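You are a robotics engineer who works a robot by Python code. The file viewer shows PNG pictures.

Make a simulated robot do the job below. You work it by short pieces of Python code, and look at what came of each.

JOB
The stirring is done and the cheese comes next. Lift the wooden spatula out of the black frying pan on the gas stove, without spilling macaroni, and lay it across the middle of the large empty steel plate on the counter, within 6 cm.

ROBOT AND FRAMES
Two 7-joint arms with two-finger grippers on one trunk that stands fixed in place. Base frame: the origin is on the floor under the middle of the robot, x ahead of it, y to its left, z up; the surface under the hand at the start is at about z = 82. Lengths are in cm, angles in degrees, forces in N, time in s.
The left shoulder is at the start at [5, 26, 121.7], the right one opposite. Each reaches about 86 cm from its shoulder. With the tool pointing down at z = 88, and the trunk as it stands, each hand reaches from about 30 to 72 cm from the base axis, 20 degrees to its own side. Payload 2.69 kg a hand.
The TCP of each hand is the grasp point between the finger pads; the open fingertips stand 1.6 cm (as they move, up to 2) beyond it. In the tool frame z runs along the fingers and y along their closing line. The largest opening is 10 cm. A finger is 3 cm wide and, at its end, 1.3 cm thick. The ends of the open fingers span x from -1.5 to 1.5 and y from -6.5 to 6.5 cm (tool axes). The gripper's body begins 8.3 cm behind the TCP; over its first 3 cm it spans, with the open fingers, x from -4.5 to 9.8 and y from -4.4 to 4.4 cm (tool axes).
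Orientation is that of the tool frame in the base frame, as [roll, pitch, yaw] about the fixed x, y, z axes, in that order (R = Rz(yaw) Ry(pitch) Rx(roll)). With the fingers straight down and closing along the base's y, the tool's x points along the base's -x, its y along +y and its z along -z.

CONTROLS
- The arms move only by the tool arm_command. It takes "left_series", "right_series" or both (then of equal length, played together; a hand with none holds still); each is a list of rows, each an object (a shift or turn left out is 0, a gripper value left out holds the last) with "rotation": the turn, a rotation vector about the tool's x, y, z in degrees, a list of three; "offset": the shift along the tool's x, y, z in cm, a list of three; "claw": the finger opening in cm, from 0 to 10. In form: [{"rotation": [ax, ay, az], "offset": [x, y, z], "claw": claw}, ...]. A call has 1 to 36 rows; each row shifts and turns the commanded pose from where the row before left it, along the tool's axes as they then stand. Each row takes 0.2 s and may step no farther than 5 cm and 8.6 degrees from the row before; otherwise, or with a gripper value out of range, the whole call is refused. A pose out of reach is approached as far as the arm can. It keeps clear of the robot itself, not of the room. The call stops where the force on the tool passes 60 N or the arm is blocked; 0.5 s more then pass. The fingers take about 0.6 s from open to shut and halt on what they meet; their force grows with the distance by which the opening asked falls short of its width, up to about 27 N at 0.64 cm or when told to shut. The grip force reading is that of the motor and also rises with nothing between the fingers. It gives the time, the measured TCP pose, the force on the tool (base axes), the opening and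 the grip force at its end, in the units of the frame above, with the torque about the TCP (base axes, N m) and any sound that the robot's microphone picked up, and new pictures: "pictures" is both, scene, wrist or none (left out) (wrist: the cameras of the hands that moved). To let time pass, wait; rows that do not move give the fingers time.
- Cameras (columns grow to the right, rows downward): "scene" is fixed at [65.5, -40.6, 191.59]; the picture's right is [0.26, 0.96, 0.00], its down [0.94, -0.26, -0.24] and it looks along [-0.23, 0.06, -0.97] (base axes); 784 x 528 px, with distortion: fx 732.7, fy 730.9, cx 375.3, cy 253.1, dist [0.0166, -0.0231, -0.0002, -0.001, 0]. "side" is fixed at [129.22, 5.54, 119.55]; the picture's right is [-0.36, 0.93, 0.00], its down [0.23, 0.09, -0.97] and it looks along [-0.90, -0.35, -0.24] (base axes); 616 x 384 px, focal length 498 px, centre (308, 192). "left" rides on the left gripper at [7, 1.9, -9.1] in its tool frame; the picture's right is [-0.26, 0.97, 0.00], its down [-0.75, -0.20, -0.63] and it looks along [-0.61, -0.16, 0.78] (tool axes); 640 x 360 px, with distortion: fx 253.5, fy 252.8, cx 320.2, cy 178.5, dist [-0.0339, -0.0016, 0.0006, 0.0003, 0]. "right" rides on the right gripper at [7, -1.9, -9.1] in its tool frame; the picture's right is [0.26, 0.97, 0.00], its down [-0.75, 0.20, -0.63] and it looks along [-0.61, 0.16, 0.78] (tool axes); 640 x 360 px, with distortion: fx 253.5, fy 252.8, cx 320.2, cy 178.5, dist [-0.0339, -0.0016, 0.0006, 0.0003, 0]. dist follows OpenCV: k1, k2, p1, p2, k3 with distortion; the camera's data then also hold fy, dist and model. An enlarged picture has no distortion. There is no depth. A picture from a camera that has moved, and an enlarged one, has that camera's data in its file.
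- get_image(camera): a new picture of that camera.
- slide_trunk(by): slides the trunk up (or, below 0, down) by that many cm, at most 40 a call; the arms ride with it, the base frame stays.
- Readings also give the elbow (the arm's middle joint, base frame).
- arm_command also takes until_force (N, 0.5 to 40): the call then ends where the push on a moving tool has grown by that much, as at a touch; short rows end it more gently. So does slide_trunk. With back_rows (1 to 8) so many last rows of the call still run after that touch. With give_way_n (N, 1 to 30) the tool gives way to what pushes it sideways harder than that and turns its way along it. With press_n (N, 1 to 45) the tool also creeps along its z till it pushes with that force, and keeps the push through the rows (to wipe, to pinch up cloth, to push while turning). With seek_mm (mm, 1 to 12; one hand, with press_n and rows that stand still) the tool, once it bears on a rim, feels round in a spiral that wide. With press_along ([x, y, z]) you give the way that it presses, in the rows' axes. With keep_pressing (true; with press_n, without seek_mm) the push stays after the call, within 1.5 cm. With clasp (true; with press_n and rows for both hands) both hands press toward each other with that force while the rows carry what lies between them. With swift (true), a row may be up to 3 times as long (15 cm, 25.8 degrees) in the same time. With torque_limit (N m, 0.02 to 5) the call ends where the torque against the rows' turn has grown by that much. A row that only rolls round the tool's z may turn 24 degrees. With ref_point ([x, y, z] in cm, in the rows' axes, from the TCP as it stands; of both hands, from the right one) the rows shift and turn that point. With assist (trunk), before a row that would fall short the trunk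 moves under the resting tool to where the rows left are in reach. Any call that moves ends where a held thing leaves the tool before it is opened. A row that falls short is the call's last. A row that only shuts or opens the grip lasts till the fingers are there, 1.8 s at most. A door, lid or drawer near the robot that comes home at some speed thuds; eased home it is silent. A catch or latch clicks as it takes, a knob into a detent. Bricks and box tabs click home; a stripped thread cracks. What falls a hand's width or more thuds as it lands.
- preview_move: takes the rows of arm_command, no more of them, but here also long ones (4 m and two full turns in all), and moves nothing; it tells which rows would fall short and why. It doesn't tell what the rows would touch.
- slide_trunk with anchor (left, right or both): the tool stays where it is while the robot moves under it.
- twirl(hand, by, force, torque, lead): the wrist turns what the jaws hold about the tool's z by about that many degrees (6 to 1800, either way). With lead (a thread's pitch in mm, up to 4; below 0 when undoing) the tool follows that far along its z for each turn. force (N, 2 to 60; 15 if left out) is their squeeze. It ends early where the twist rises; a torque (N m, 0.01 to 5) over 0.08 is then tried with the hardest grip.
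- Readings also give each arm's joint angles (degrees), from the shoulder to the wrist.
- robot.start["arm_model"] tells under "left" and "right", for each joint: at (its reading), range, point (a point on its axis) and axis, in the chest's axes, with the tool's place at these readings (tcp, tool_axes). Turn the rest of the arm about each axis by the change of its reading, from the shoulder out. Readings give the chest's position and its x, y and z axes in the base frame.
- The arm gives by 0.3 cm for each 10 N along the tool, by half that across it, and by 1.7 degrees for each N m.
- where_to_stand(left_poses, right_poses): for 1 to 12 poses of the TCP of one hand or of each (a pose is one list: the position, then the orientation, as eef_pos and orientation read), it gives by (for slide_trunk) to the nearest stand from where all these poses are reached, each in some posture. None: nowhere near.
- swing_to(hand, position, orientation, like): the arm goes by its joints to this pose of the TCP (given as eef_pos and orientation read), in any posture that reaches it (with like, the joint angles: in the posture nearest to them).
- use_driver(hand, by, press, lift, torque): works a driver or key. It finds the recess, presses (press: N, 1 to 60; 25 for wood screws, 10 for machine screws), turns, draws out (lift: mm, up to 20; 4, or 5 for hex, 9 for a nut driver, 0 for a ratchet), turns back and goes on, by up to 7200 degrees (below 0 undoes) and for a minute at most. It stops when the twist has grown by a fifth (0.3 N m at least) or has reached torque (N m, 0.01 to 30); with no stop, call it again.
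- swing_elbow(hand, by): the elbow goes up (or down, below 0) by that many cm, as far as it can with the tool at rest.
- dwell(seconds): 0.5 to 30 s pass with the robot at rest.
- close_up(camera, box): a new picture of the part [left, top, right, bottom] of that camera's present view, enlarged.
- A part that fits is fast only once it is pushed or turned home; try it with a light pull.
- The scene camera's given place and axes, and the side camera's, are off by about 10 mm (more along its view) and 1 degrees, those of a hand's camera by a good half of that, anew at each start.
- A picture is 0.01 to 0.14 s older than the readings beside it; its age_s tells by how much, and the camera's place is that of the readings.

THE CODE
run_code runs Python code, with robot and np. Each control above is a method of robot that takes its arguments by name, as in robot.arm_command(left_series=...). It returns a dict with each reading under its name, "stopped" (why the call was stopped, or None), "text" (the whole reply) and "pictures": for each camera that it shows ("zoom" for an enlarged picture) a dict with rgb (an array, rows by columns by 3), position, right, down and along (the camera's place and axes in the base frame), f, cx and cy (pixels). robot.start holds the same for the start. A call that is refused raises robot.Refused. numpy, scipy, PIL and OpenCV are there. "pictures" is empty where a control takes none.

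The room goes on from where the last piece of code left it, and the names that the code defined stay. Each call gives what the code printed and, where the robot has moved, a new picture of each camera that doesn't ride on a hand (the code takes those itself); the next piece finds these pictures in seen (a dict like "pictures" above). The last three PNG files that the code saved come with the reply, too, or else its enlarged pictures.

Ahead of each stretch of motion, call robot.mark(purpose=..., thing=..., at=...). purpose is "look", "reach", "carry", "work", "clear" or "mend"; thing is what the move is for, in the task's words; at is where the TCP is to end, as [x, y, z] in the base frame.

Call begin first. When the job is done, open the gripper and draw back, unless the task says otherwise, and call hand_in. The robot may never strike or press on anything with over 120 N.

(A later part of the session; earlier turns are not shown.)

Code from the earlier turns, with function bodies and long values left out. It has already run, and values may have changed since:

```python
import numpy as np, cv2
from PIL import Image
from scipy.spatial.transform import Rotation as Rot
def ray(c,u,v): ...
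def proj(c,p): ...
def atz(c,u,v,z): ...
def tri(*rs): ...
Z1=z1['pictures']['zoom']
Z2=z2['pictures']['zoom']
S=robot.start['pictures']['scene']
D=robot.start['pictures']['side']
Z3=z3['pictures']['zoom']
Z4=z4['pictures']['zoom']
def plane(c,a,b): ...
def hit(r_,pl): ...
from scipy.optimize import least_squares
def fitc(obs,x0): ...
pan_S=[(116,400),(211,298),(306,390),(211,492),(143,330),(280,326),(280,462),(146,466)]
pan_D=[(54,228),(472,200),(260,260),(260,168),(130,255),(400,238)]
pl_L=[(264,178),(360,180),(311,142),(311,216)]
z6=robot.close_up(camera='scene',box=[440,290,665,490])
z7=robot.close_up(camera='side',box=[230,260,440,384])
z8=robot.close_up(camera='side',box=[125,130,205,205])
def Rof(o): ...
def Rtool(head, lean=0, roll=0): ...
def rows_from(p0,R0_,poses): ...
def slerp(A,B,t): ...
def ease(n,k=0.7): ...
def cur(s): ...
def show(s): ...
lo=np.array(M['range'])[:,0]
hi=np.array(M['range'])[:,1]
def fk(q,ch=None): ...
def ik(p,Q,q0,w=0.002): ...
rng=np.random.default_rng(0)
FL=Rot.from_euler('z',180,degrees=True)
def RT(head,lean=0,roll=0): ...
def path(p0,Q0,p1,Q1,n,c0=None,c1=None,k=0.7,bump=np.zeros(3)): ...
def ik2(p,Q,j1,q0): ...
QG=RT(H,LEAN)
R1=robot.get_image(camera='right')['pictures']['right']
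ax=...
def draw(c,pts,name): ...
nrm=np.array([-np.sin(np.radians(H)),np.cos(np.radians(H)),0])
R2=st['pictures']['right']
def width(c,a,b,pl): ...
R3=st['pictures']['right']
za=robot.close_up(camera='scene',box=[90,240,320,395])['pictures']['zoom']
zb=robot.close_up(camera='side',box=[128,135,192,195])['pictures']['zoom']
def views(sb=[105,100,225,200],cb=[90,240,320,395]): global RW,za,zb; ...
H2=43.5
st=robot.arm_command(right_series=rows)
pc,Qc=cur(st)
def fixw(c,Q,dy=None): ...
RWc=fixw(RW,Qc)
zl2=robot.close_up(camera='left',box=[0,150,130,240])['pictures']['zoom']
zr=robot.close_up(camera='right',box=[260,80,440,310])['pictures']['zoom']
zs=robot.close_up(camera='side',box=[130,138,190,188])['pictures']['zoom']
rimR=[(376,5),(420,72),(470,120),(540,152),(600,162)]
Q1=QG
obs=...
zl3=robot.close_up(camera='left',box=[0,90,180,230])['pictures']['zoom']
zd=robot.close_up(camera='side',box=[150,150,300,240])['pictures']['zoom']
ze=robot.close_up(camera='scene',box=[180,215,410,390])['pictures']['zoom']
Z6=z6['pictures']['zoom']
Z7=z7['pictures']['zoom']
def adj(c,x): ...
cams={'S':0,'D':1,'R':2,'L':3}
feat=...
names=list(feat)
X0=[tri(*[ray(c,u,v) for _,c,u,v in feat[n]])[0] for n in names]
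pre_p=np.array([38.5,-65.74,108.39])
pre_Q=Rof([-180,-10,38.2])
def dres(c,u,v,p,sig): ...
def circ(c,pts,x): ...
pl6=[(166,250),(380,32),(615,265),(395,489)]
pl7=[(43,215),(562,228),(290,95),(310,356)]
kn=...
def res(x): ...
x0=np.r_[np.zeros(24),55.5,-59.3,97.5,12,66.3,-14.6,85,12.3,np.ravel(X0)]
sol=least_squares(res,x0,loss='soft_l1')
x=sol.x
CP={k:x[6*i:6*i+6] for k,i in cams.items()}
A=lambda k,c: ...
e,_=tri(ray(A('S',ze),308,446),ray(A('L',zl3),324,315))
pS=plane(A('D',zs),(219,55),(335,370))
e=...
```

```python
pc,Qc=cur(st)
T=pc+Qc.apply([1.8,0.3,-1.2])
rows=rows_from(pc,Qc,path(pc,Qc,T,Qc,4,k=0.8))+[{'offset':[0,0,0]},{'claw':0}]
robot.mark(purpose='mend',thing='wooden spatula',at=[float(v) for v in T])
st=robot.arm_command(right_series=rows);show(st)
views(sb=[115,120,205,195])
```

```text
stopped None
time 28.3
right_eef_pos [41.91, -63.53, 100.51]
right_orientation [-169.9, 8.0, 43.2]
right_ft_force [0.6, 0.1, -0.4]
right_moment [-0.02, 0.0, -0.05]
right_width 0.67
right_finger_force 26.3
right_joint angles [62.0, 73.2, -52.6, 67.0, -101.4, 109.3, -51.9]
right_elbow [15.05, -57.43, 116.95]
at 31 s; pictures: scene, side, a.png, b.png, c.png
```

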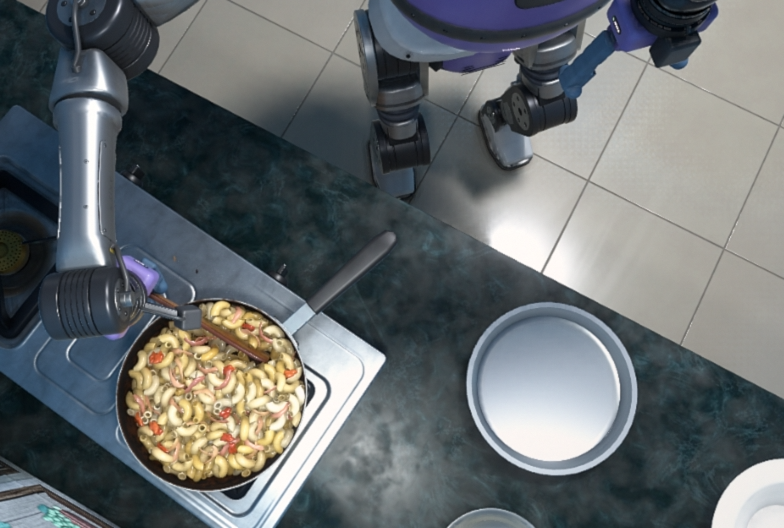

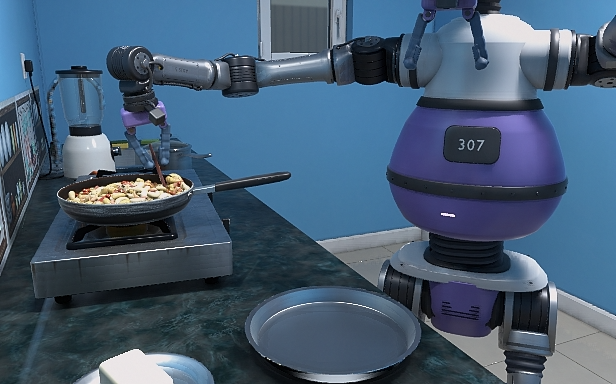

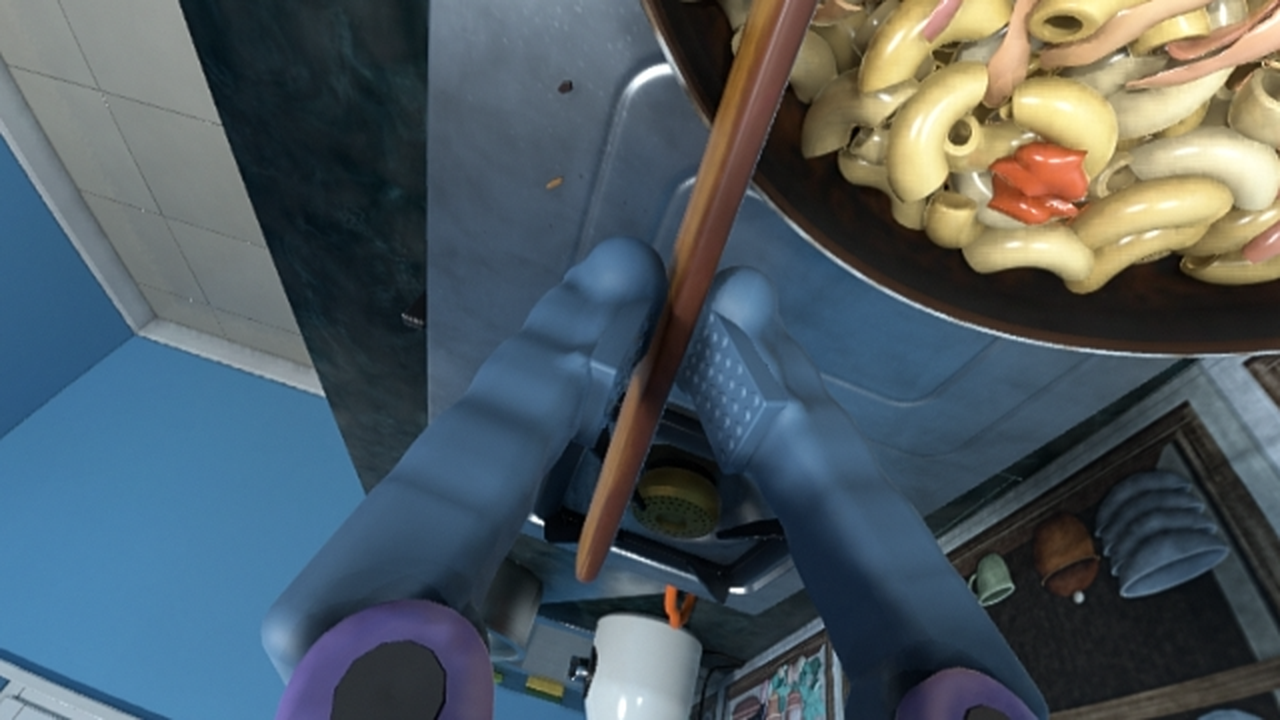

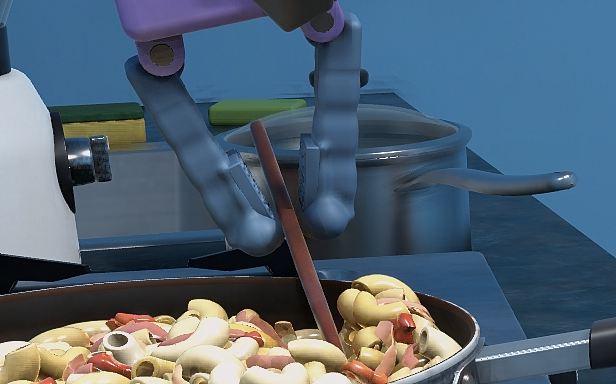

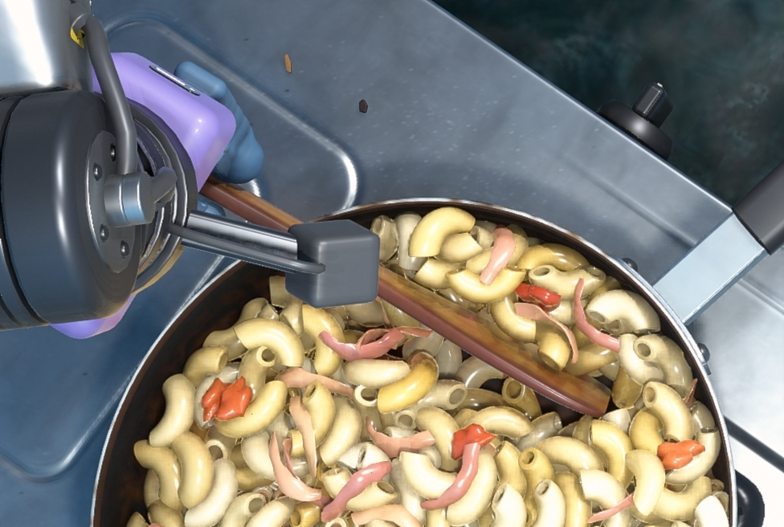

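```python
pc,Qc=cur(st);RWg=RW
n2=np.array([-np.sin(np.radians(H2)),np.cos(np.radians(H2)),0])
T=pc+np.array([0,0,7.5])-1.6*n2;QT=RT(H2,4,10)
ts=np.array([.02,.06,.11,.17,.24,.32,.41,.51,.62,.73,.84,.93,.98,1])
P=[(pc+(T-pc)*t,slerp(Qc,QT,t),None) for t in ts]
rows=rows_from(pc,Qc,P)
print(robot.preview_move(right_series=rows)['text'])
robot.mark(purpose='carry',thing='wooden spatula',at=[float(v) for v in T])
st=robot.arm_command(right_series=rows);show(st)
views(sb=[85,80,235,210],cb=[50,220,330,420])
```

```text
every row is in reach
stopped stopped in row 11 (right hand): the held thing left the tool; the commanded pose is now the measured one
time 36.5
right_eef_pos [42.44, -64.26, 105.61]
right_orientation [-169.8, 0.0, 43.7]
right_ft_force [-0.2, 0.5, -0.1]
right_moment [-0.02, -0.03, 0.01]
right_width 0.01
right_finger_force 25.6
right_joint angles [67.0, 73.8, -48.9, 63.5, -98.7, 112.4, -56.2]
right_elbow [15.25, -57.38, 118.5]
at 37 s; pictures: scene, side, a.png, b.png, c.png
```

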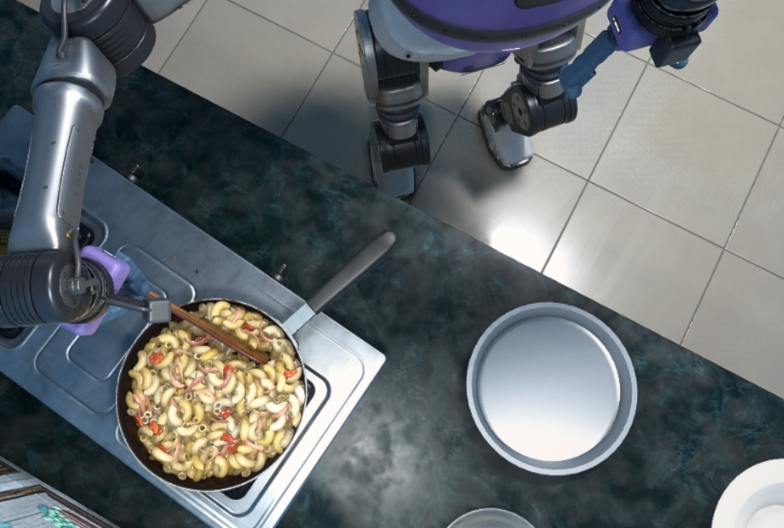

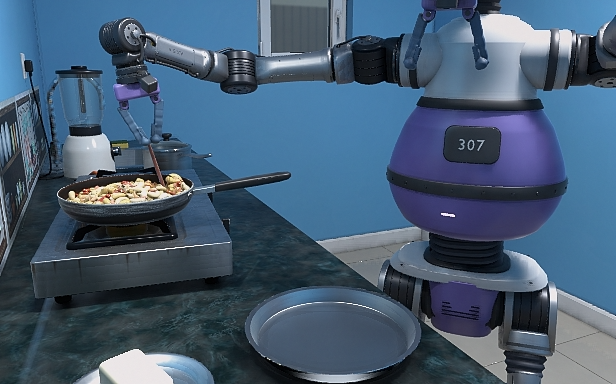

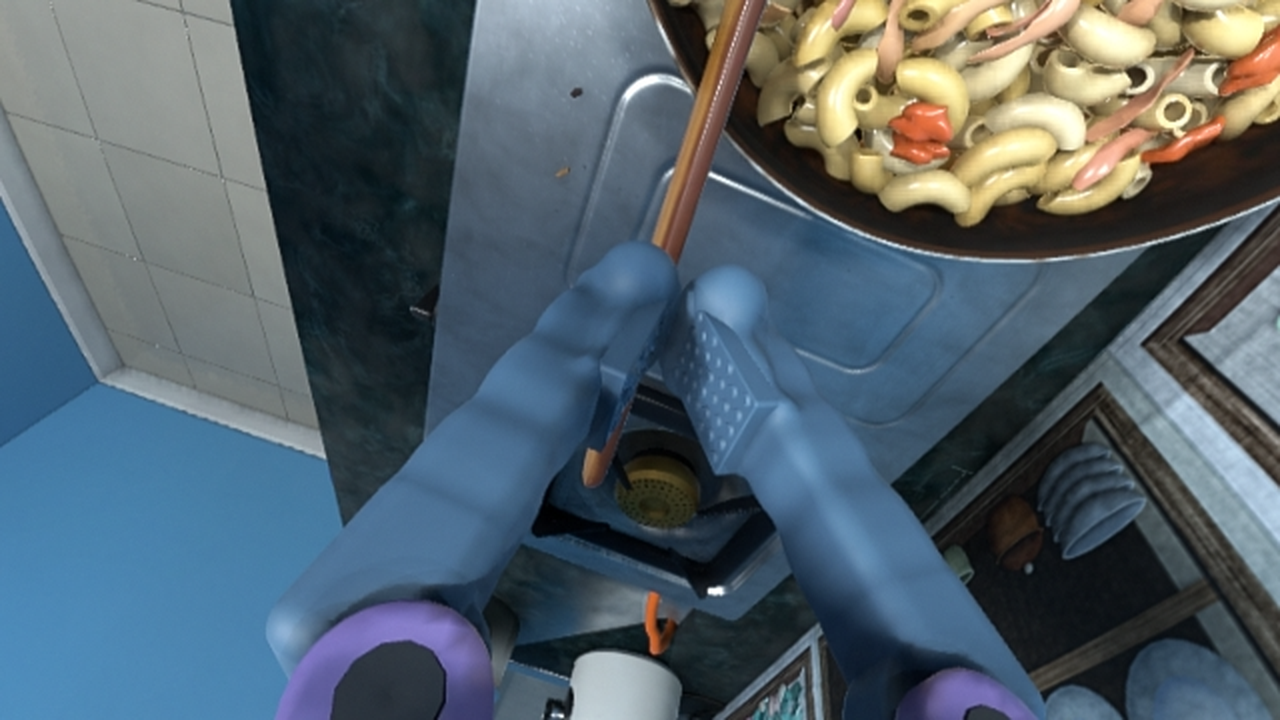

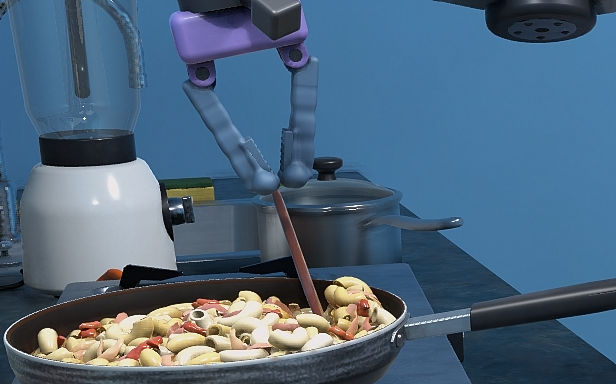

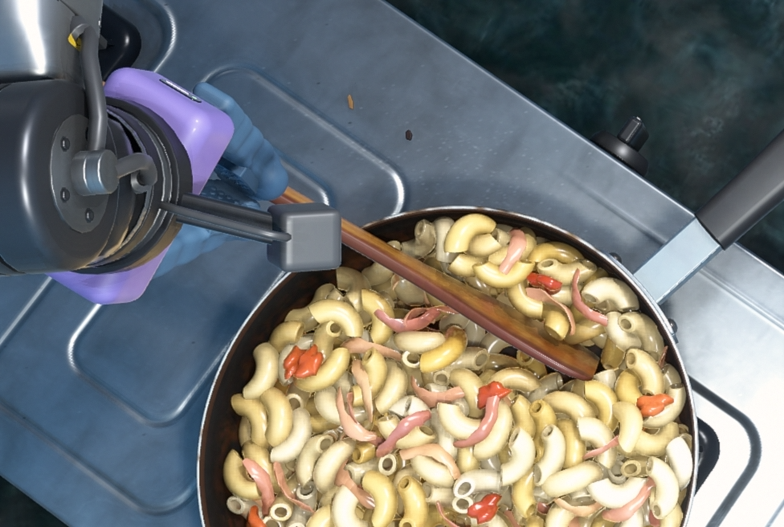

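```python
print(st['text'])
pc,Qc=cur(st)
zr=robot.close_up(camera='right',box=[280,110,410,245])['pictures']['zoom']
zs=robot.close_up(camera='side',box=[122,112,182,162])['pictures']['zoom']
for c,k,name in((zr,'R','a.png'),(zs,'D','b.png')):
    im=c['rgb'].copy()
    for z in [-1,0,1,2]:
        for xx in ([-1.5,0,1.5] if k=='R' else [0]):
            u=proj(A(k,c),pc+Qc.apply([xx,0,z]));cv2.circle(im,(int(u[0]),int(u[1])),2,(255,0,0) if z==0 else (0,255,0),-1)
    Image.fromarray(im).save(name)
Image.fromarray(RWg['rgb'][90:260,250:420]).resize((850,850),Image.LANCZOS).save('c.png')
```

```text
time: 36.5
left_eef_pos: [37.51, -4.49, 121.08]
left_orientation: [180.0, -0.1, -179.9]
left_ft_force: [-0.1, 0.1, 0.1]
left_moment: [0.0, 0.01, -0.03]
left_width: 9.98
left_finger_force: 0.1
left_joint angles: [114.7, 5.1, -82.0, 90.0, -65.0, 99.4, -91.2]
left_elbow: [34.76, 26.93, 135.64]
right_eef_pos: [42.44, -64.26, 105.61]
right_orientation: [-169.8, 0.0, 43.7]
right_ft_force: [-0.2, 0.5, -0.1]
right_moment: [-0.02, -0.03, 0.01]
right_width: 0.01
right_finger_force: 25.6
right_joint angles: [67.0, 73.8, -48.9, 63.5, -98.7, 112.4, -56.2]
right_elbow: [15.25, -57.38, 118.5]
right joints allow a turn about the tool's z of: [220.0, -110.0]
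trunk travel left (down, up): [-27.2, 5.0]
chest position: [-0.04, -0.09, 121.42]
chest axes: [[1.0, 0.0, -0.0001], [0.0, 1.0, 0.0001], [0.0001, -0.0001, 1.0]]
stopped in row 11 (right hand): the held thing left the tool; the commanded pose is now the measured one
at 37 s; pictures: a.png, b.png, c.png
```

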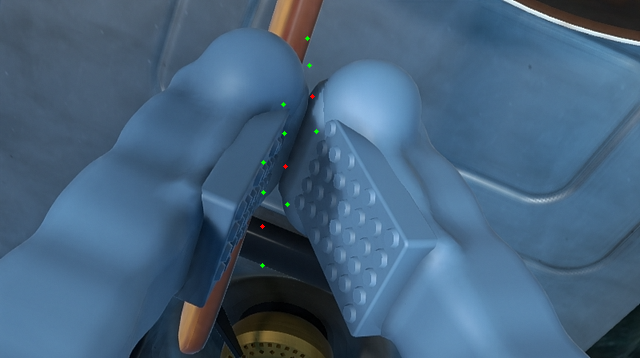

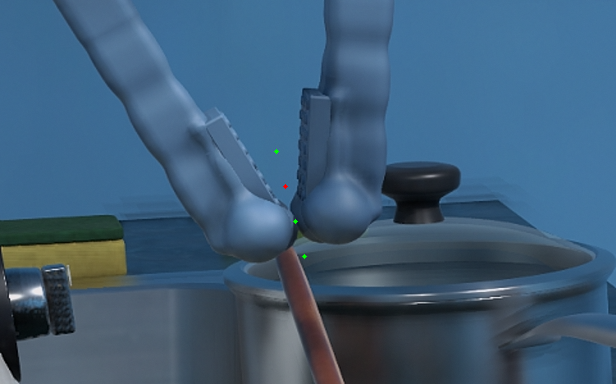

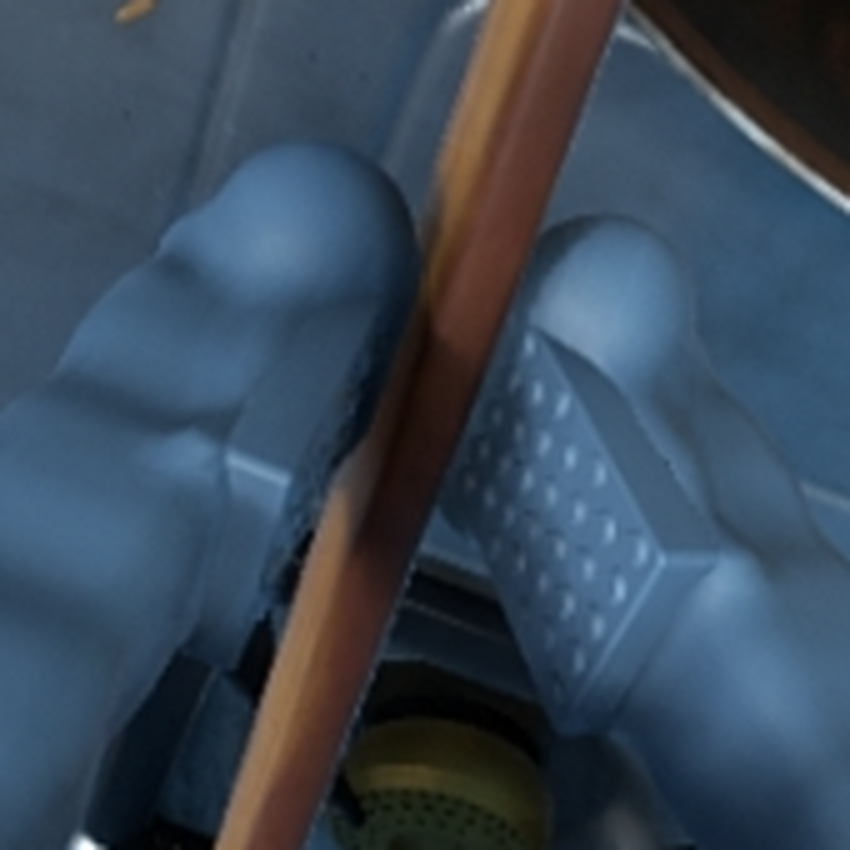

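```python
zr=robot.close_up(camera='right',box=[300,0,420,130])['pictures']['zoom'];Image.fromarray(zr['rgb']).save('a.png')
zl2=robot.close_up(camera='left',box=[0,150,130,240])['pictures']['zoom'];Image.fromarray(zl2['rgb']).save('b.png')
ze=robot.close_up(camera='scene',box=[140,280,280,375])['pictures']['zoom'];Image.fromarray(ze['rgb']).save('c.png')
zs=robot.close_up(camera='side',box=[130,138,190,188])['pictures']['zoom']
```

```text
at 37 s; pictures: a.png, b.png, c.png
```

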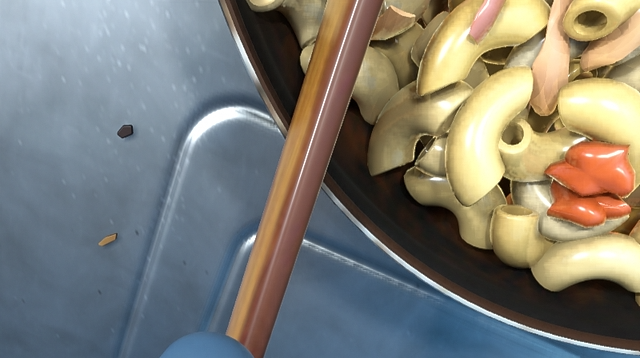

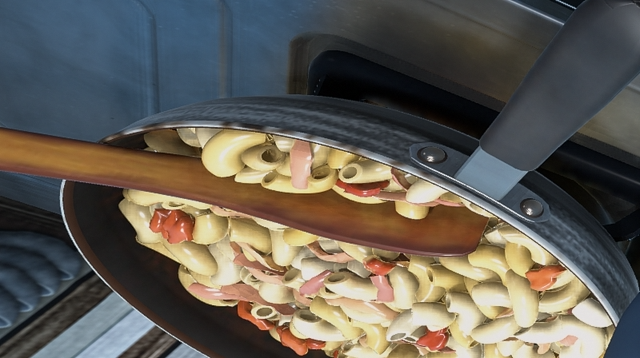

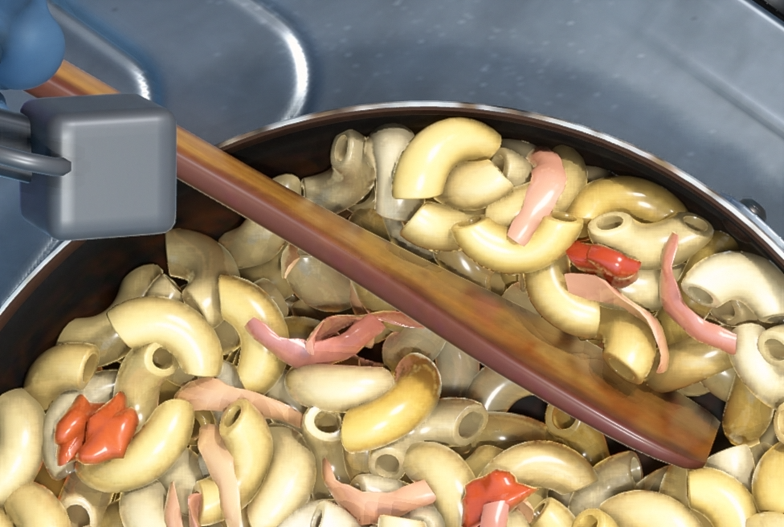

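```python
Image.fromarray(zs['rgb']).save('a.png')
Image.fromarray(Z3['rgb'][20:200,20:280]).resize((1040,720),Image.LANCZOS).save('b.png')
zr2=robot.close_up(camera='right',box=[270,190,350,260])['pictures']['zoom'];Image.fromarray(zr2['rgb']).save('c.png')
```

```text
at 37 s; pictures: a.png, b.png, c.png
```

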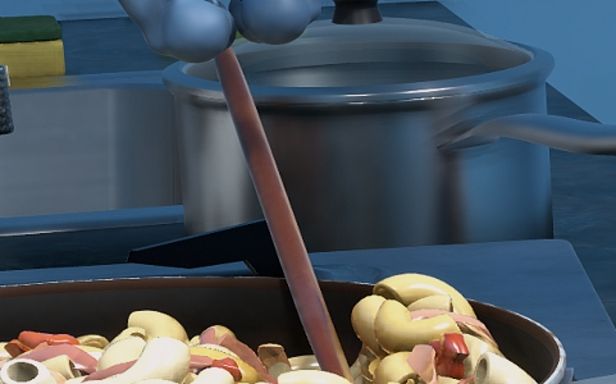

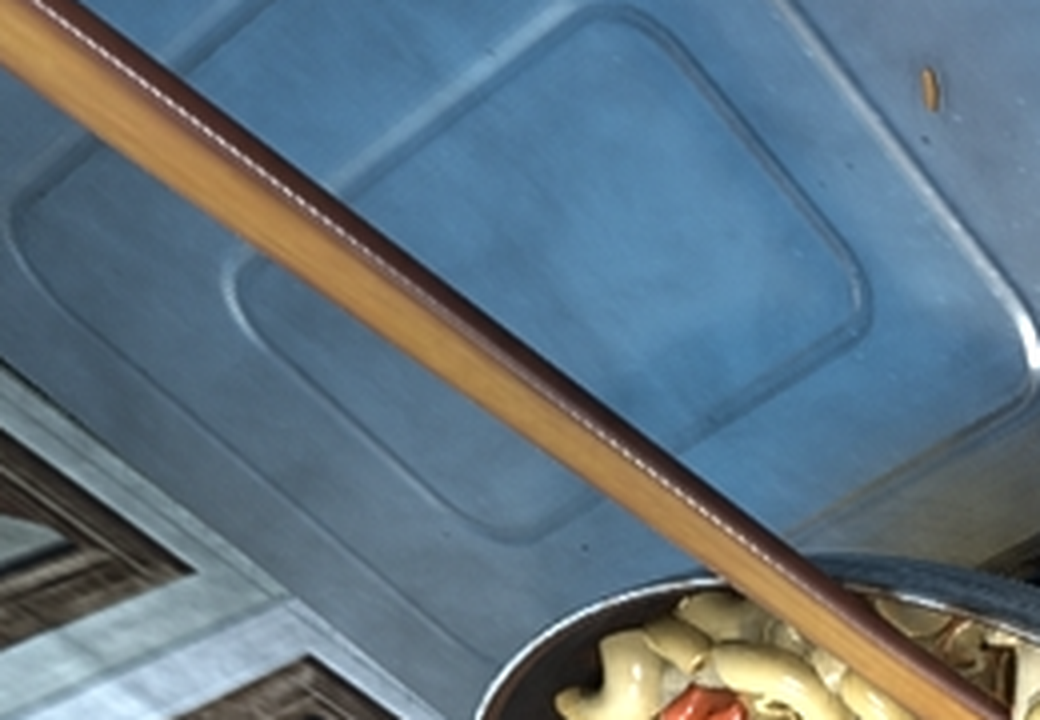

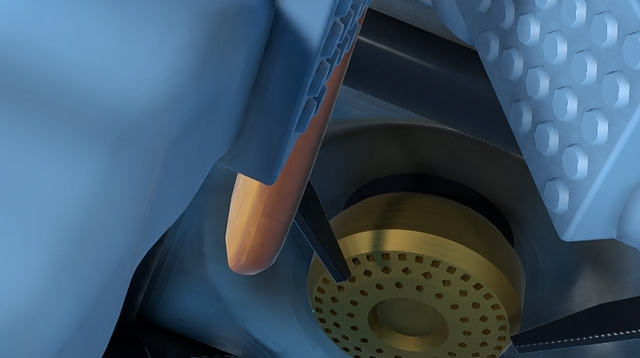

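```python
pc,Qc=cur(st)
cD,cR,cS,cL=A('D',zs),A('R',zr),A('S',ze),A('L',zl2)
edges={'D':(cD,[(216,62),(291,290)],[(241,62),(321,290)]),
 'R':(cR,[(327,0),(226,333)],[(383,0),(266,345)]),
 'S':(cS,[(28,92),(245,217)],[(65,60),(275,183)]),
 'L':(cL,[(0,128),(120,146)],[(0,173),(120,187)])}
def midplane(c,e1,e2):
    o,n1=plane(c,*e1);_,n2=plane(c,*e2);n=n1+n2;return o,n/np.linalg.norm(n),n1,n2
mp={k:midplane(*v) for k,v in edges.items()}
h0=np.array([np.cos(np.radians(44)),np.sin(np.radians(44)),0]);n0=np.array([-h0[1],h0[0],0]);b0=np.array([41.0,-64.0,0])
pts=[]
for s in [-6,-3,0,3,6]:
    Am=np.array([[m[1]@n0,m[1][2]] for m in mp.values()]);bm=np.array([m[1]@(m[0]-b0-s*h0) for m in mp.values()])
    w=np.linalg.lstsq(Am,bm,rcond=None)[0];p=b0+s*h0+w[0]*n0+[0,0,w[1]];pts.append(p);print(s,p,Am@w-bm)
axs=pts[3]-pts[1];axs/=np.linalg.norm(axs)
hd=np.degrees(np.arctan2(axs[1],axs[0]));sl=np.degrees(np.arcsin(-axs[2]));print('heading',hd,'slope',sl)
nn=np.array([-np.sin(np.radians(hd)),np.cos(np.radians(hd)),0]);uu=np.cross(axs,nn)
for k,m in mp.items():
    p=pts[3];v=m[0]-p
    print(k,'view angle from up toward +n',round(np.degrees(np.arctan2(v@nn,v@uu)),1),'width',round(abs(m[2]@(p-m[0])-m[3]@(p-m[0])),2))
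e,_=tri(ray(cD,219,50),ray(A('R',zr2),245,273));print('end',e,_)
# first state
for name,c,e1,e2,p in [('Z3',A('R',Z3),[(20,36),(200,166)],[(37,20),(221,158)],[41,-63.8,99.2]),('Z1',A('S',Z1),[(180,185),(320,289)],[(205,154),(345,258)],[41,-63.8,99.2]),('R2',A('R',R2),[(279,322),(356,24)],[(313,322),(400,28)],[41,-63.8,99.2])]:
    m=midplane(c,e1,e2);v=m[0]-np.array(p);u1=np.cross(ax,nrm)
    print(name,round(np.degrees(np.arctan2(v@nrm,v@u1)),1),round(abs((m[2]-m[3])@v),2))
```

```text
-6 [ 36.99 -68.49 101.77] [0.01 0.06 0.05 0.  ]
-3 [ 39.13 -66.39 100.99] [0.02 0.06 0.04 0.01]
0 [ 41.27 -64.28 100.22] [0.03 0.06 0.02 0.01]
3 [ 43.41 -62.18  99.44] [0.04 0.06 0.01 0.01]
6 [ 45.55 -60.07  98.67] [ 0.06  0.06 -0.    0.02]
heading 44.52251702027104 slope 14.508809023450665
D view angle from up toward +n -13.9 width 0.72
R view angle from up toward +n -1.0 width 1.02
S view angle from up toward +n -0.1 width 1.04
L view angle from up toward +n 53.7 width 1.82
end [ 34.68 -70.91 102.36] [0.01, 0.01]
Z3 44.6 1.49
Z1 1.7 1.91
R2 13.2 1.77
at 37 s; pictures: none, as the robot has not moved
```

```python
HD,SL,RL=44.5,14.5,16
QS=RT(HD,-SL,RL-90);a_,U_,Z_=QS.as_matrix().T;N_=-Z_
C=pts[2]+0.5*a_
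G3=C+0.6*Z_
print(a_,U_,N_,G3)
pc,Qc=cur(st)
d=pc-C;s0=d@a_;r0=np.hypot(d@U_,d@N_);th0=np.degrees(np.arctan2(d@N_,d@U_));print(s0,r0,th0)
P=[]
n=18
for i,t in enumerate(ease(n,0.5)):
    f=min(1,t/0.78);f=np.sin(f*np.pi/2)*0.45+f*0.55 if f<1 else 1
    th=np.radians(th0+(90-th0)*f)
    g=np.clip((t-0.55)/0.45,0,1)
    rr=r0+(-0.6-r0)*(g*g*(3-2*g)*0.5+0.5*g**1.5)
    p=C+s0*(1-f)*a_+rr*(np.cos(th)*U_+np.sin(th)*N_)
    P.append((p,slerp(Qc,QS,f),min(4.5,1.0+0.6*i)))
rows=rows_from(pc,Qc,P)
print([round(float(np.linalg.norm(x['rotation'])),1) for x in rows],[round(float(np.linalg.norm(x['offset'])),1) for x in rows])
for p,Q,c in P: print(Q.inv().apply(C-p),c)
later=[(G3+8*U_,QS,None),(G3+[2,6,11],RT(50,-3,-55),None),([52,-40,108],RT(60,0,-25),None),([63,-20,98],RT(65,0,0),None),([66,-18,85],RT(65,0,0),None)]
print(robot.preview_move(right_series=rows_from(pc,Qc,P+later))['text'])
q=np.array(st['right_joint angles'])
prev=(pc,Qc)
for j,(p,Q,c) in enumerate(P+later):
    for pp,QQ,_ in path(prev[0],prev[1],p,Q,1 if j<n else 5,k=0): q,e=ik(pp,QQ,q)
    prev=(np.array(p),Q)
    if j%4==1 or j>=n: print(np.round(q),round(e,2),fk(q)[2][3],fk(q)[2][5])
```

```text
[ 0.69  0.68 -0.25] [ 0.36 -0.03  0.93] [-0.62  0.73  0.27] [ 41.99 -64.38  99.93]
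-1.0288609649946754 5.491845491327412 7.595408244674549
[4.4, 5.5, 6.5, 7.2, 7.7, 8.0, 8.0, 7.8, 7.3, 6.7, 5.9, 5.1, 4.2, 0.8, 0.0, 0.0, 0.0, 0.0] [0.4, 0.5, 0.6, 0.7, 0.7, 0.7, 0.7, 0.7, 0.7, 0.6, 0.7, 1.0, 1.1, 1.0, 0.9, 0.8, 0.6, 0.4]
[-0.37  0.17  5.56] 1.0
[-0.36  0.15  5.55] 1.6
[-0.34  0.13  5.54] 2.2
[-0.31  0.11  5.53] 2.8
[-0.27  0.09  5.52] 3.4
[-0.23  0.08  5.51] 4.0
[-0.18  0.06  5.51] 4.5
[-0.14  0.05  5.5 ] 4.5
[-0.09  0.03  5.5 ] 4.5
[-0.06  0.02  5.45] 4.5
[-0.02  0.01  4.93] 4.5
[0.   0.01 4.06] 4.5
[0.   0.   3.03] 4.5
[-0. -0.  2.] 4.5
[ 0.   -0.    1.07] 4.5
[ 0.   -0.    0.32] 4.5
[ 0.    0.   -0.23] 4.5
[ 0.  -0.  -0.6] 4.5
right hand would fall short: row 11, 12, 13, 14, 15, 16, 17, 18, 19, 22, 23 (row 11: joint 5 at its end (1 is at the shoulder); short by 0.5 cm and 4.0 degrees; another posture of the arm reaches the last pose; with assist the robot looks for a place from which the rows are in reach)
[ 62.  82. -50.  79. -97. 103. -50.] 0.0 [ 11.26 -58.48 119.91] [ 42.34 -63.25 126.13]
[  56.   99.  -58.  111. -114.   77.  -31.] 0.0 [  2.93 -58.94 124.49] [ 34.45 -53.39 122.77]
[  50.  104.  -72.  129. -160.   70.    1.] 0.0 [  0.83 -58.56 126.13] [ 27.79 -46.6  113.57]
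[ -49.  146.  -22.  122. -163.   74.   69.] 3.06 [ 26.59 -45.12 138.03] [ 30.07 -45.35 106.16]
[ -51.  146.  -22.  116. -163.   70.   70.] 3.1 [ 27.25 -45.12 137.12] [ 31.74 -47.29 105.45]
[ -34.  146.  -25.  117. -163.   60.   59.] 1.81 [ 21.66 -45.22 142.95] [ 33.61 -48.43 113.37]
[  -4.  136.  -27.  124. -143.   41.   27.] 0.0 [  8.23 -49.78 144.55] [ 31.51 -47.13 122.67]
[-28. 145.   9. 109. -77.  42. -16.] 0.0 [ 19.68 -44.78 144.72] [ 44.48 -35.67 126.57]
[-65. 146.  49.  86. -66.  59. -25.] 8.19 [ 31.15 -43.26 132.48] [ 55.26 -25.64 120.8 ]
[-65. 146.  37.  92. -67.  39. -24.] 16.46 [ 31.12 -43.53 132.13] [ 52.2  -28.09 113.55]
at 37 s; pictures: scene, side
```

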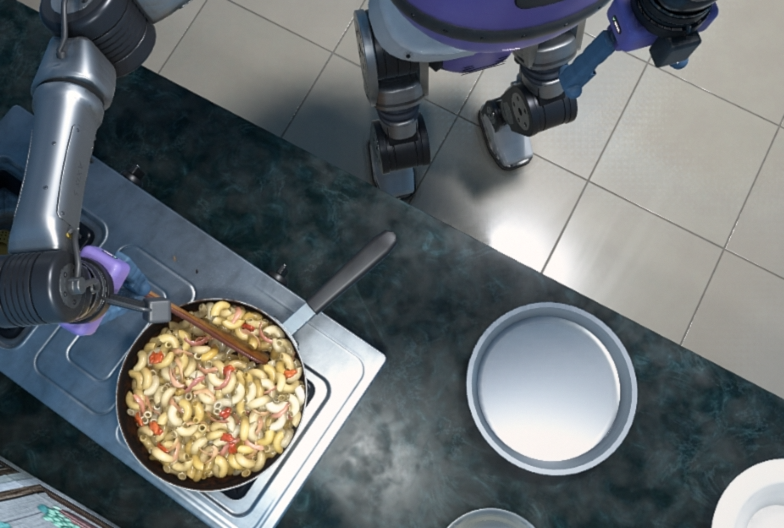

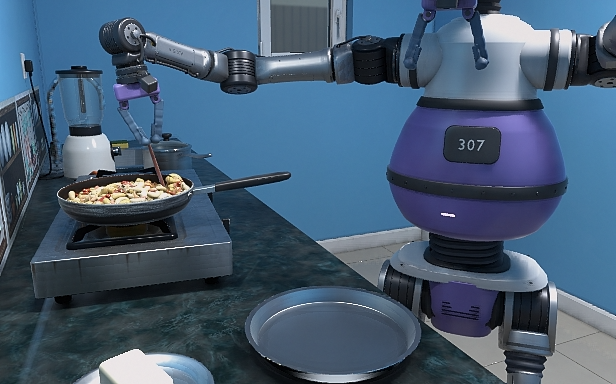

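```python
def track(q,keys,n=5):
    out=[];prev=fk(q)[:2];worst=0
    for p,Q in keys:
        for pp,QQ,_ in path(prev[0],prev[1],p,Q,n,k=0):
            q,e=ik(pp,QQ,q);worst=max(worst,e)
        prev=(np.array(p,float),Q);out.append(q)
    return out,worst
for name,F in [('cam to blade',Rot.identity()),('cam to end',FL)]:
    print(name);sols=[]
    for i in range(40):
        q,e=ik(G3+5*N_,QS*F,rng.uniform(lo,hi))
        if e<0.05 and not any(np.abs(q-s).max()<12 for s in sols): sols.append(q)
    for q in sorted(sols,key=lambda q:(np.sign(q[5]),fk(q)[2][3][2])):
        qs,w=track(q,[(G3,QS*F)]+[(p,Q*F) for p,Q,_ in later],4)
        print(np.round(q),fk(q)[2][3],'worst',round(w,2),'end',np.round(qs[-1]))
```

```text
cam to blade
[  2.  -1.  44. 127.  -7. -53.  79.] [  7.39 -26.8   88.77] worst 0.43 end [ 62. -16.  32.  32. -36. -88. 113.]
[-10.  13.  35. 127. -12. -56. 102.] [  1.03 -34.6   90.05] worst 0.0 end [ 64.   4. -46.  32.  42. -87. 134.]
[ 16. -13.  56. 127.  -1. -52.  55.] [ 15.04 -20.14  90.79] worst 0.43 end [ 62. -16.  32.  32. -36. -88. 113.]
[ 29. -20.  68. 127.   3. -52.  36.] [ 21.26 -16.39  94.61] worst 0.43 end [ 62. -16.  32.  32. -36. -88. 113.]
[-22.  31.  29. 127. -15. -61. 126.] [ -3.81 -43.77  95.26] worst 0.0 end [ 64.   4. -46.  32.  42. -87. 134.]
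[  69.  100. -103.  127.   -9.  -76. -169.] [  1.57 -58.93 122.61] worst 18.04 end [ -65.  146.   36.  102.   85.  -35. -171.]
[  50.   99.  -86.  127.   -8.  -76. -166.] [  2.57 -58.95 124.03] worst 18.04 end [ -65.  146.   36.  102.   85.  -35. -171.]
[ 168.   71.  146.  127.   -4.  -78. -148.] [  8.76 -57.59 130.95] worst 2.68 end [  88.  -17.  143.   32. -138.  -63.  111.]
[112.   4. 139. 127.  14. -71. -66.] [ 36.14 -29.4  132.45] worst 2.02 end [  88.  -17.  143.   32. -138.  -63.  111.]
[121.  16. 146. 127.  11. -74. -83.] [ 32.71 -36.3  136.66] worst 2.02 end [  88.  -17.  143.   32. -138.  -63.  111.]
[ -38.  132.  -26.  127.    3.  -79. -121.] [ 19.51 -51.19 137.62] worst 18.04 end [ -65.  146.   36.  102.   85.  -35. -171.]
[ -47.  146.  -28.  127.    7.  -77. -104.] [ 25.84 -45.29 138.79] worst 18.04 end [ -65.  146.   36.  102.   85.  -35. -171.]
cam to end
[ -7.   9.  38. 127. -11. -55. -85.] [  2.8  -32.15  89.32] worst 0.43 end [ 62. -16.  32.  32. -36. -88. -67.]
[  15.  -13.   55.  127.   -2.  -52. -124.] [ 14.58 -20.48  90.58] worst 0.43 end [ 62. -16.  32.  32. -36. -88. -67.]
[-15.  20.  32. 127. -13. -58. -68.] [ -1.31 -38.41  91.74] worst 0.0 end [ 64.   4. -46.  32.  42. -87. -46.]
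[  35.  -22.   72.  127.    5.  -52. -151.] [ 23.38 -15.46  96.35] worst 0.43 end [ 62. -16.  32.  32. -36. -88. -67.]
[-25.  35.  28. 127. -15. -63. -49.] [ -4.42 -45.67  96.86] worst 0.0 end [ 64.   4. -46.  32.  42. -87. -46.]
[-39.  55.  26. 127. -14. -68. -24.] [ -5.01 -53.49 106.25] worst 16.48 end [-65. 146.  37.  92. 113. -39. -24.]
[ 74. -22. 108. 127.  14. -59. 163.] [ 35.02 -15.46 112.68] worst 24.57 end [ 89. -22. 146.  74. -35. -23. 171.]
[-65.  74.  38. 127. -11. -74.  -1.] [ -1.7  -58.06 116.87] worst 16.48 end [-65. 146.  37.  92. 113. -39. -24.]
[ 86. -17. 118. 127.  15. -62. 150.] [ 36.94 -17.96 118.65] worst 24.57 end [ 89. -22. 146.  74. -35. -23. 171.]
[  78.  100. -111.  127.   -9.  -75.    9.] [  1.11 -58.89 121.88] worst 0.0 end [ 75.   8. -89.  32.  83. -77. -41.]
[  1. 104. -44. 127.  -6. -78.  26.] [  6.35 -58.38 128.58] worst 16.48 end [-65. 146.  37.  92. 113. -39. -24.]
[169.  72. 145. 127.  -5. -78.  31.] [  8.44 -57.72 130.64] worst 24.57 end [ 89. -22. 146.  74. -35. -23. 171.]
[121.  16. 146. 127.  11. -74.  97.] [ 32.72 -36.28 136.66] worst 24.57 end [ 89. -22. 146.  74. -35. -23. 171.]
at 37 s; pictures: none, as the robot has not moved
```

```python
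tp=np.array([[x_,y_,z_] for x_ in(-1.5,1.5) for y_ in(-2.5,2.5) for z_ in(2,-3)]+[[x_,y_,z_] for x_ in(-4.5,9.8) for y_ in(-4.6,4.6) for z_ in(-7.3,-11.5)])
sp=np.array([C+s*a_ for s in np.arange(-10,20,1.)])
def clear(p,Q):
    w=p+Q.apply(tp)
    d1=np.min(np.linalg.norm(w[:,None]-sp[None],axis=2))-1
    rad=np.linalg.norm(w[:,:2]-[56.2,-58.9],axis=1)
    d2=np.min(np.hypot(np.maximum(rad-12,0),np.maximum(w[:,2]-99.5,0)))
    ph=np.array([np.array([50.5,-47.5,97.5])*(1-t)+t*np.array([43,-31,100.5]) for t in np.linspace(0,1,12)])
    d3=np.min(np.linalg.norm(w[:,None]-ph[None],axis=2))-1.3
    return round(d1,1),round(d2,1),round(d3,1),round(w[:,2].min(),1)
def ikz(p,Q,q0,ez):
    def res(q):
        a,B,pts=fk(q);return np.r_[a-p,(B.inv()*Q).as_rotvec(degrees=True)*0.5,0.1*(pts[3][2]-ez)]
    s=least_squares(res,q0,bounds=(lo+1,hi-1));return s.x,np.linalg.norm(s.fun[:6])
qa=np.array(st['right_joint angles'])
for name,F,j7 in [('blade',Rot.identity(),112),('end',FL,-68)]:
  for tgt in [G3+7*N_+[0,0,3],G3+7*N_+[0,0,8]]:
    q,e=ikz(tgt,QS*F,np.array([-15,20,32,127,-13,-58,j7]),95)
    print(name,tgt,np.round(q),round(e,3),fk(q)[2][3])
    for t in np.linspace(0,1,9):
        p,Q,pt=fk(qa+(q-qa)*t);print('   ',p,Q.apply([0,0,1]),clear(p,Q),pt[3])
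```

```text
blade [ 37.62 -59.25 104.8 ] [-21.  30.  32. 134. -11. -68. 121.] 0.0 [ -3.36 -43.59  95.  ]
    [ 42.6  -64.35 105.8 ] [-0.12  0.13 -0.98] (np.float64(3.2), np.float64(3.9), np.float64(16.4), np.float64(103.4)) [ 15.36 -57.33 118.79]
    [ 53.13 -53.52 104.04] [ 0.25  0.32 -0.91] (np.float64(4.5), np.float64(1.8), np.float64(4.8), np.float64(101.3)) [ 16.97 -56.27 115.58]
    [ 59.36 -42.39 106.67] [ 0.52  0.58 -0.62] (np.float64(9.6), np.float64(5.7), np.float64(8.6), np.float64(103.4)) [ 17.51 -55.   111.75]
    [ 61.65 -35.56 112.46] [ 0.69  0.69 -0.2 ] (np.float64(14.7), np.float64(10.1), np.float64(9.5), np.float64(107.8)) [ 16.84 -53.54 107.65]
    [ 61.33 -35.38 118.26] [0.81 0.55 0.2 ] (np.float64(14.8), np.float64(11.0), np.float64(11.8), np.float64(110.5)) [ 14.9  -51.89 103.61]
    [ 59.12 -40.9  120.73] [0.89 0.2  0.42] (np.float64(11.7), np.float64(7.3), np.float64(8.3), np.float64(106.4)) [ 11.72 -50.07 100.01]
    [ 54.73 -48.89 118.37] [ 0.9  -0.22  0.37] (np.float64(8.6), np.float64(5.1), np.float64(5.9), np.float64(104.6)) [  7.45 -48.07  97.19]
    [ 47.59 -55.78 112.18] [ 0.82 -0.56  0.1 ] (np.float64(8.7), np.float64(3.8), np.float64(5.7), np.float64(101.0)) [  2.32 -45.91  95.44]
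    [ 37.62 -59.25 104.8 ] [ 0.62 -0.73 -0.27] (np.float64(4.2), np.float64(5.6), np.float64(9.9), np.float64(100.0)) [ -3.36 -43.59  95.  ]
blade [ 37.62 -59.25 109.8 ] [-14.  33.  35. 137.  -4. -76. 114.] 0.0 [ -0.01 -44.83  95.  ]
    [ 42.6  -64.35 105.8 ] [-0.12  0.13 -0.98] (np.float64(3.2), np.float64(3.9), np.float64(16.4), np.float64(103.4)) [ 15.36 -57.33 118.79]
    [ 53.69 -53.37 105.37] [ 0.29  0.33 -0.9 ] (np.float64(6.0), np.float64(3.1), np.float64(5.7), np.float64(102.6)) [ 16.92 -56.35 115.86]
    [ 60.08 -42.31 109.97] [ 0.57  0.59 -0.56] (np.float64(12.3), np.float64(8.6), np.float64(11.3), np.float64(106.7)) [ 17.58 -55.18 112.36]
    [ 61.97 -36.1  117.67] [ 0.73  0.68 -0.09] (np.float64(17.8), np.float64(13.5), np.float64(13.4), np.float64(112.1)) [ 17.19 -53.85 108.57]
    [ 60.89 -36.87 124.69] [0.8  0.5  0.32] (np.float64(20.2), np.float64(16.9), np.float64(16.7), np.float64(116.4)) [ 15.7  -52.35 104.76]
    [ 57.97 -43.1  127.49] [0.85 0.12 0.52] (np.float64(16.8), np.float64(13.1), np.float64(14.1), np.float64(112.6)) [ 13.11 -50.7  101.23]
    [ 53.36 -51.05 124.79] [ 0.85 -0.3   0.43] (np.float64(12.9), np.float64(10.9), np.float64(12.0), np.float64(110.4)) [  9.52 -48.9   98.26]
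    [ 46.65 -57.1  117.94] [ 0.78 -0.61  0.13] (np.float64(11.4), np.float64(8.0), np.float64(10.2), np.float64(106.5)) [  5.07 -46.94  96.11]
    [ 37.62 -59.25 109.8 ] [ 0.62 -0.73 -0.27] (np.float64(7.2), np.float64(8.8), np.float64(11.6), np.float64(105.0)) [ -0.01 -44.83  95.  ]
end [ 37.62 -59.25 104.8 ] [-21.  30.  31. 134. -11. -68. -59.] 0.0 [ -3.35 -43.6   95.  ]
    [ 42.6  -64.35 105.8 ] [-0.12  0.13 -0.98] (np.float64(3.2), np.float64(3.9), np.float64(16.4), np.float64(103.4)) [ 15.36 -57.33 118.79]
    [ 53.13 -53.52 104.04] [ 0.25  0.32 -0.91] (np.float64(4.3), np.float64(2.0), np.float64(5.0), np.float64(101.5)) [ 16.97 -56.27 115.58]
    [ 59.36 -42.39 106.67] [ 0.52  0.58 -0.62] (np.float64(11.9), np.float64(6.8), np.float64(8.1), np.float64(103.9)) [ 17.51 -55.   111.76]
    [ 61.66 -35.56 112.47] [ 0.69  0.69 -0.2 ] (np.float64(15.1), np.float64(10.9), np.float64(10.1), np.float64(109.0)) [ 16.84 -53.54 107.65]
    [ 61.34 -35.38 118.27] [0.81 0.55 0.2 ] (np.float64(16.1), np.float64(11.8), np.float64(11.9), np.float64(111.1)) [ 14.9  -51.89 103.61]
    [ 59.12 -40.9  120.74] [0.89 0.2  0.42] (np.float64(15.6), np.float64(11.3), np.float64(11.3), np.float64(110.4)) [ 11.73 -50.07 100.02]
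    [ 54.74 -48.89 118.38] [ 0.9  -0.22  0.37] (np.float64(14.0), np.float64(9.5), np.float64(9.2), np.float64(108.2)) [  7.46 -48.08  97.19]
    [ 47.59 -55.79 112.19] [ 0.82 -0.56  0.1 ] (np.float64(10.8), np.float64(7.1), np.float64(9.5), np.float64(105.2)) [  2.33 -45.92  95.45]
    [ 37.62 -59.25 104.8 ] [ 0.62 -0.73 -0.27] (np.float64(4.2), np.float64(5.6), np.float64(14.9), np.float64(101.3)) [ -3.35 -43.6   95.  ]
end [ 37.62 -59.25 109.8 ] [-14.  33.  35. 137.  -4. -76. -66.] 0.0 [  0.   -44.84  95.  ]
    [ 42.6  -64.35 105.8 ] [-0.12  0.13 -0.98] (np.float64(3.2), np.float64(3.9), np.float64(16.4), np.float64(103.4)) [ 15.36 -57.33 118.79]
    [ 53.69 -53.37 105.37] [ 0.29  0.33 -0.9 ] (np.float64(5.5), np.float64(3.3), np.float64(6.0), np.float64(102.8)) [ 16.92 -56.35 115.86]
    [ 60.08 -42.31 109.98] [ 0.57  0.59 -0.56] (np.float64(14.0), np.float64(10.0), np.float64(10.6), np.float64(107.1)) [ 17.58 -55.18 112.36]
    [ 61.97 -36.1  117.68] [ 0.73  0.68 -0.09] (np.float64(19.3), np.float64(15.2), np.float64(13.8), np.float64(113.1)) [ 17.19 -53.85 108.57]
    [ 60.89 -36.87 124.7 ] [0.8  0.5  0.32] (np.float64(20.9), np.float64(17.2), np.float64(16.7), np.float64(116.6)) [ 15.7  -52.35 104.77]
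    [ 57.97 -43.1  127.5 ] [0.85 0.12 0.52] (np.float64(20.4), np.float64(16.9), np.float64(17.2), np.float64(116.3)) [ 13.12 -50.7  101.23]
    [ 53.36 -51.06 124.8 ] [ 0.85 -0.3   0.43] (np.float64(18.1), np.float64(14.8), np.float64(15.2), np.float64(114.1)) [  9.53 -48.9   98.26]
    [ 46.65 -57.11 117.95] [ 0.78 -0.61  0.13] (np.float64(14.6), np.float64(12.1), np.float64(14.5), np.float64(110.7)) [  5.08 -46.95  96.11]
    [ 37.62 -59.25 109.8 ] [ 0.62 -0.73 -0.27] (np.float64(7.2), np.float64(8.8), np.float64(16.6), np.float64(106.3)) [  0.   -44.84  95.  ]
at 37 s; pictures: none, as the robot has not moved
```

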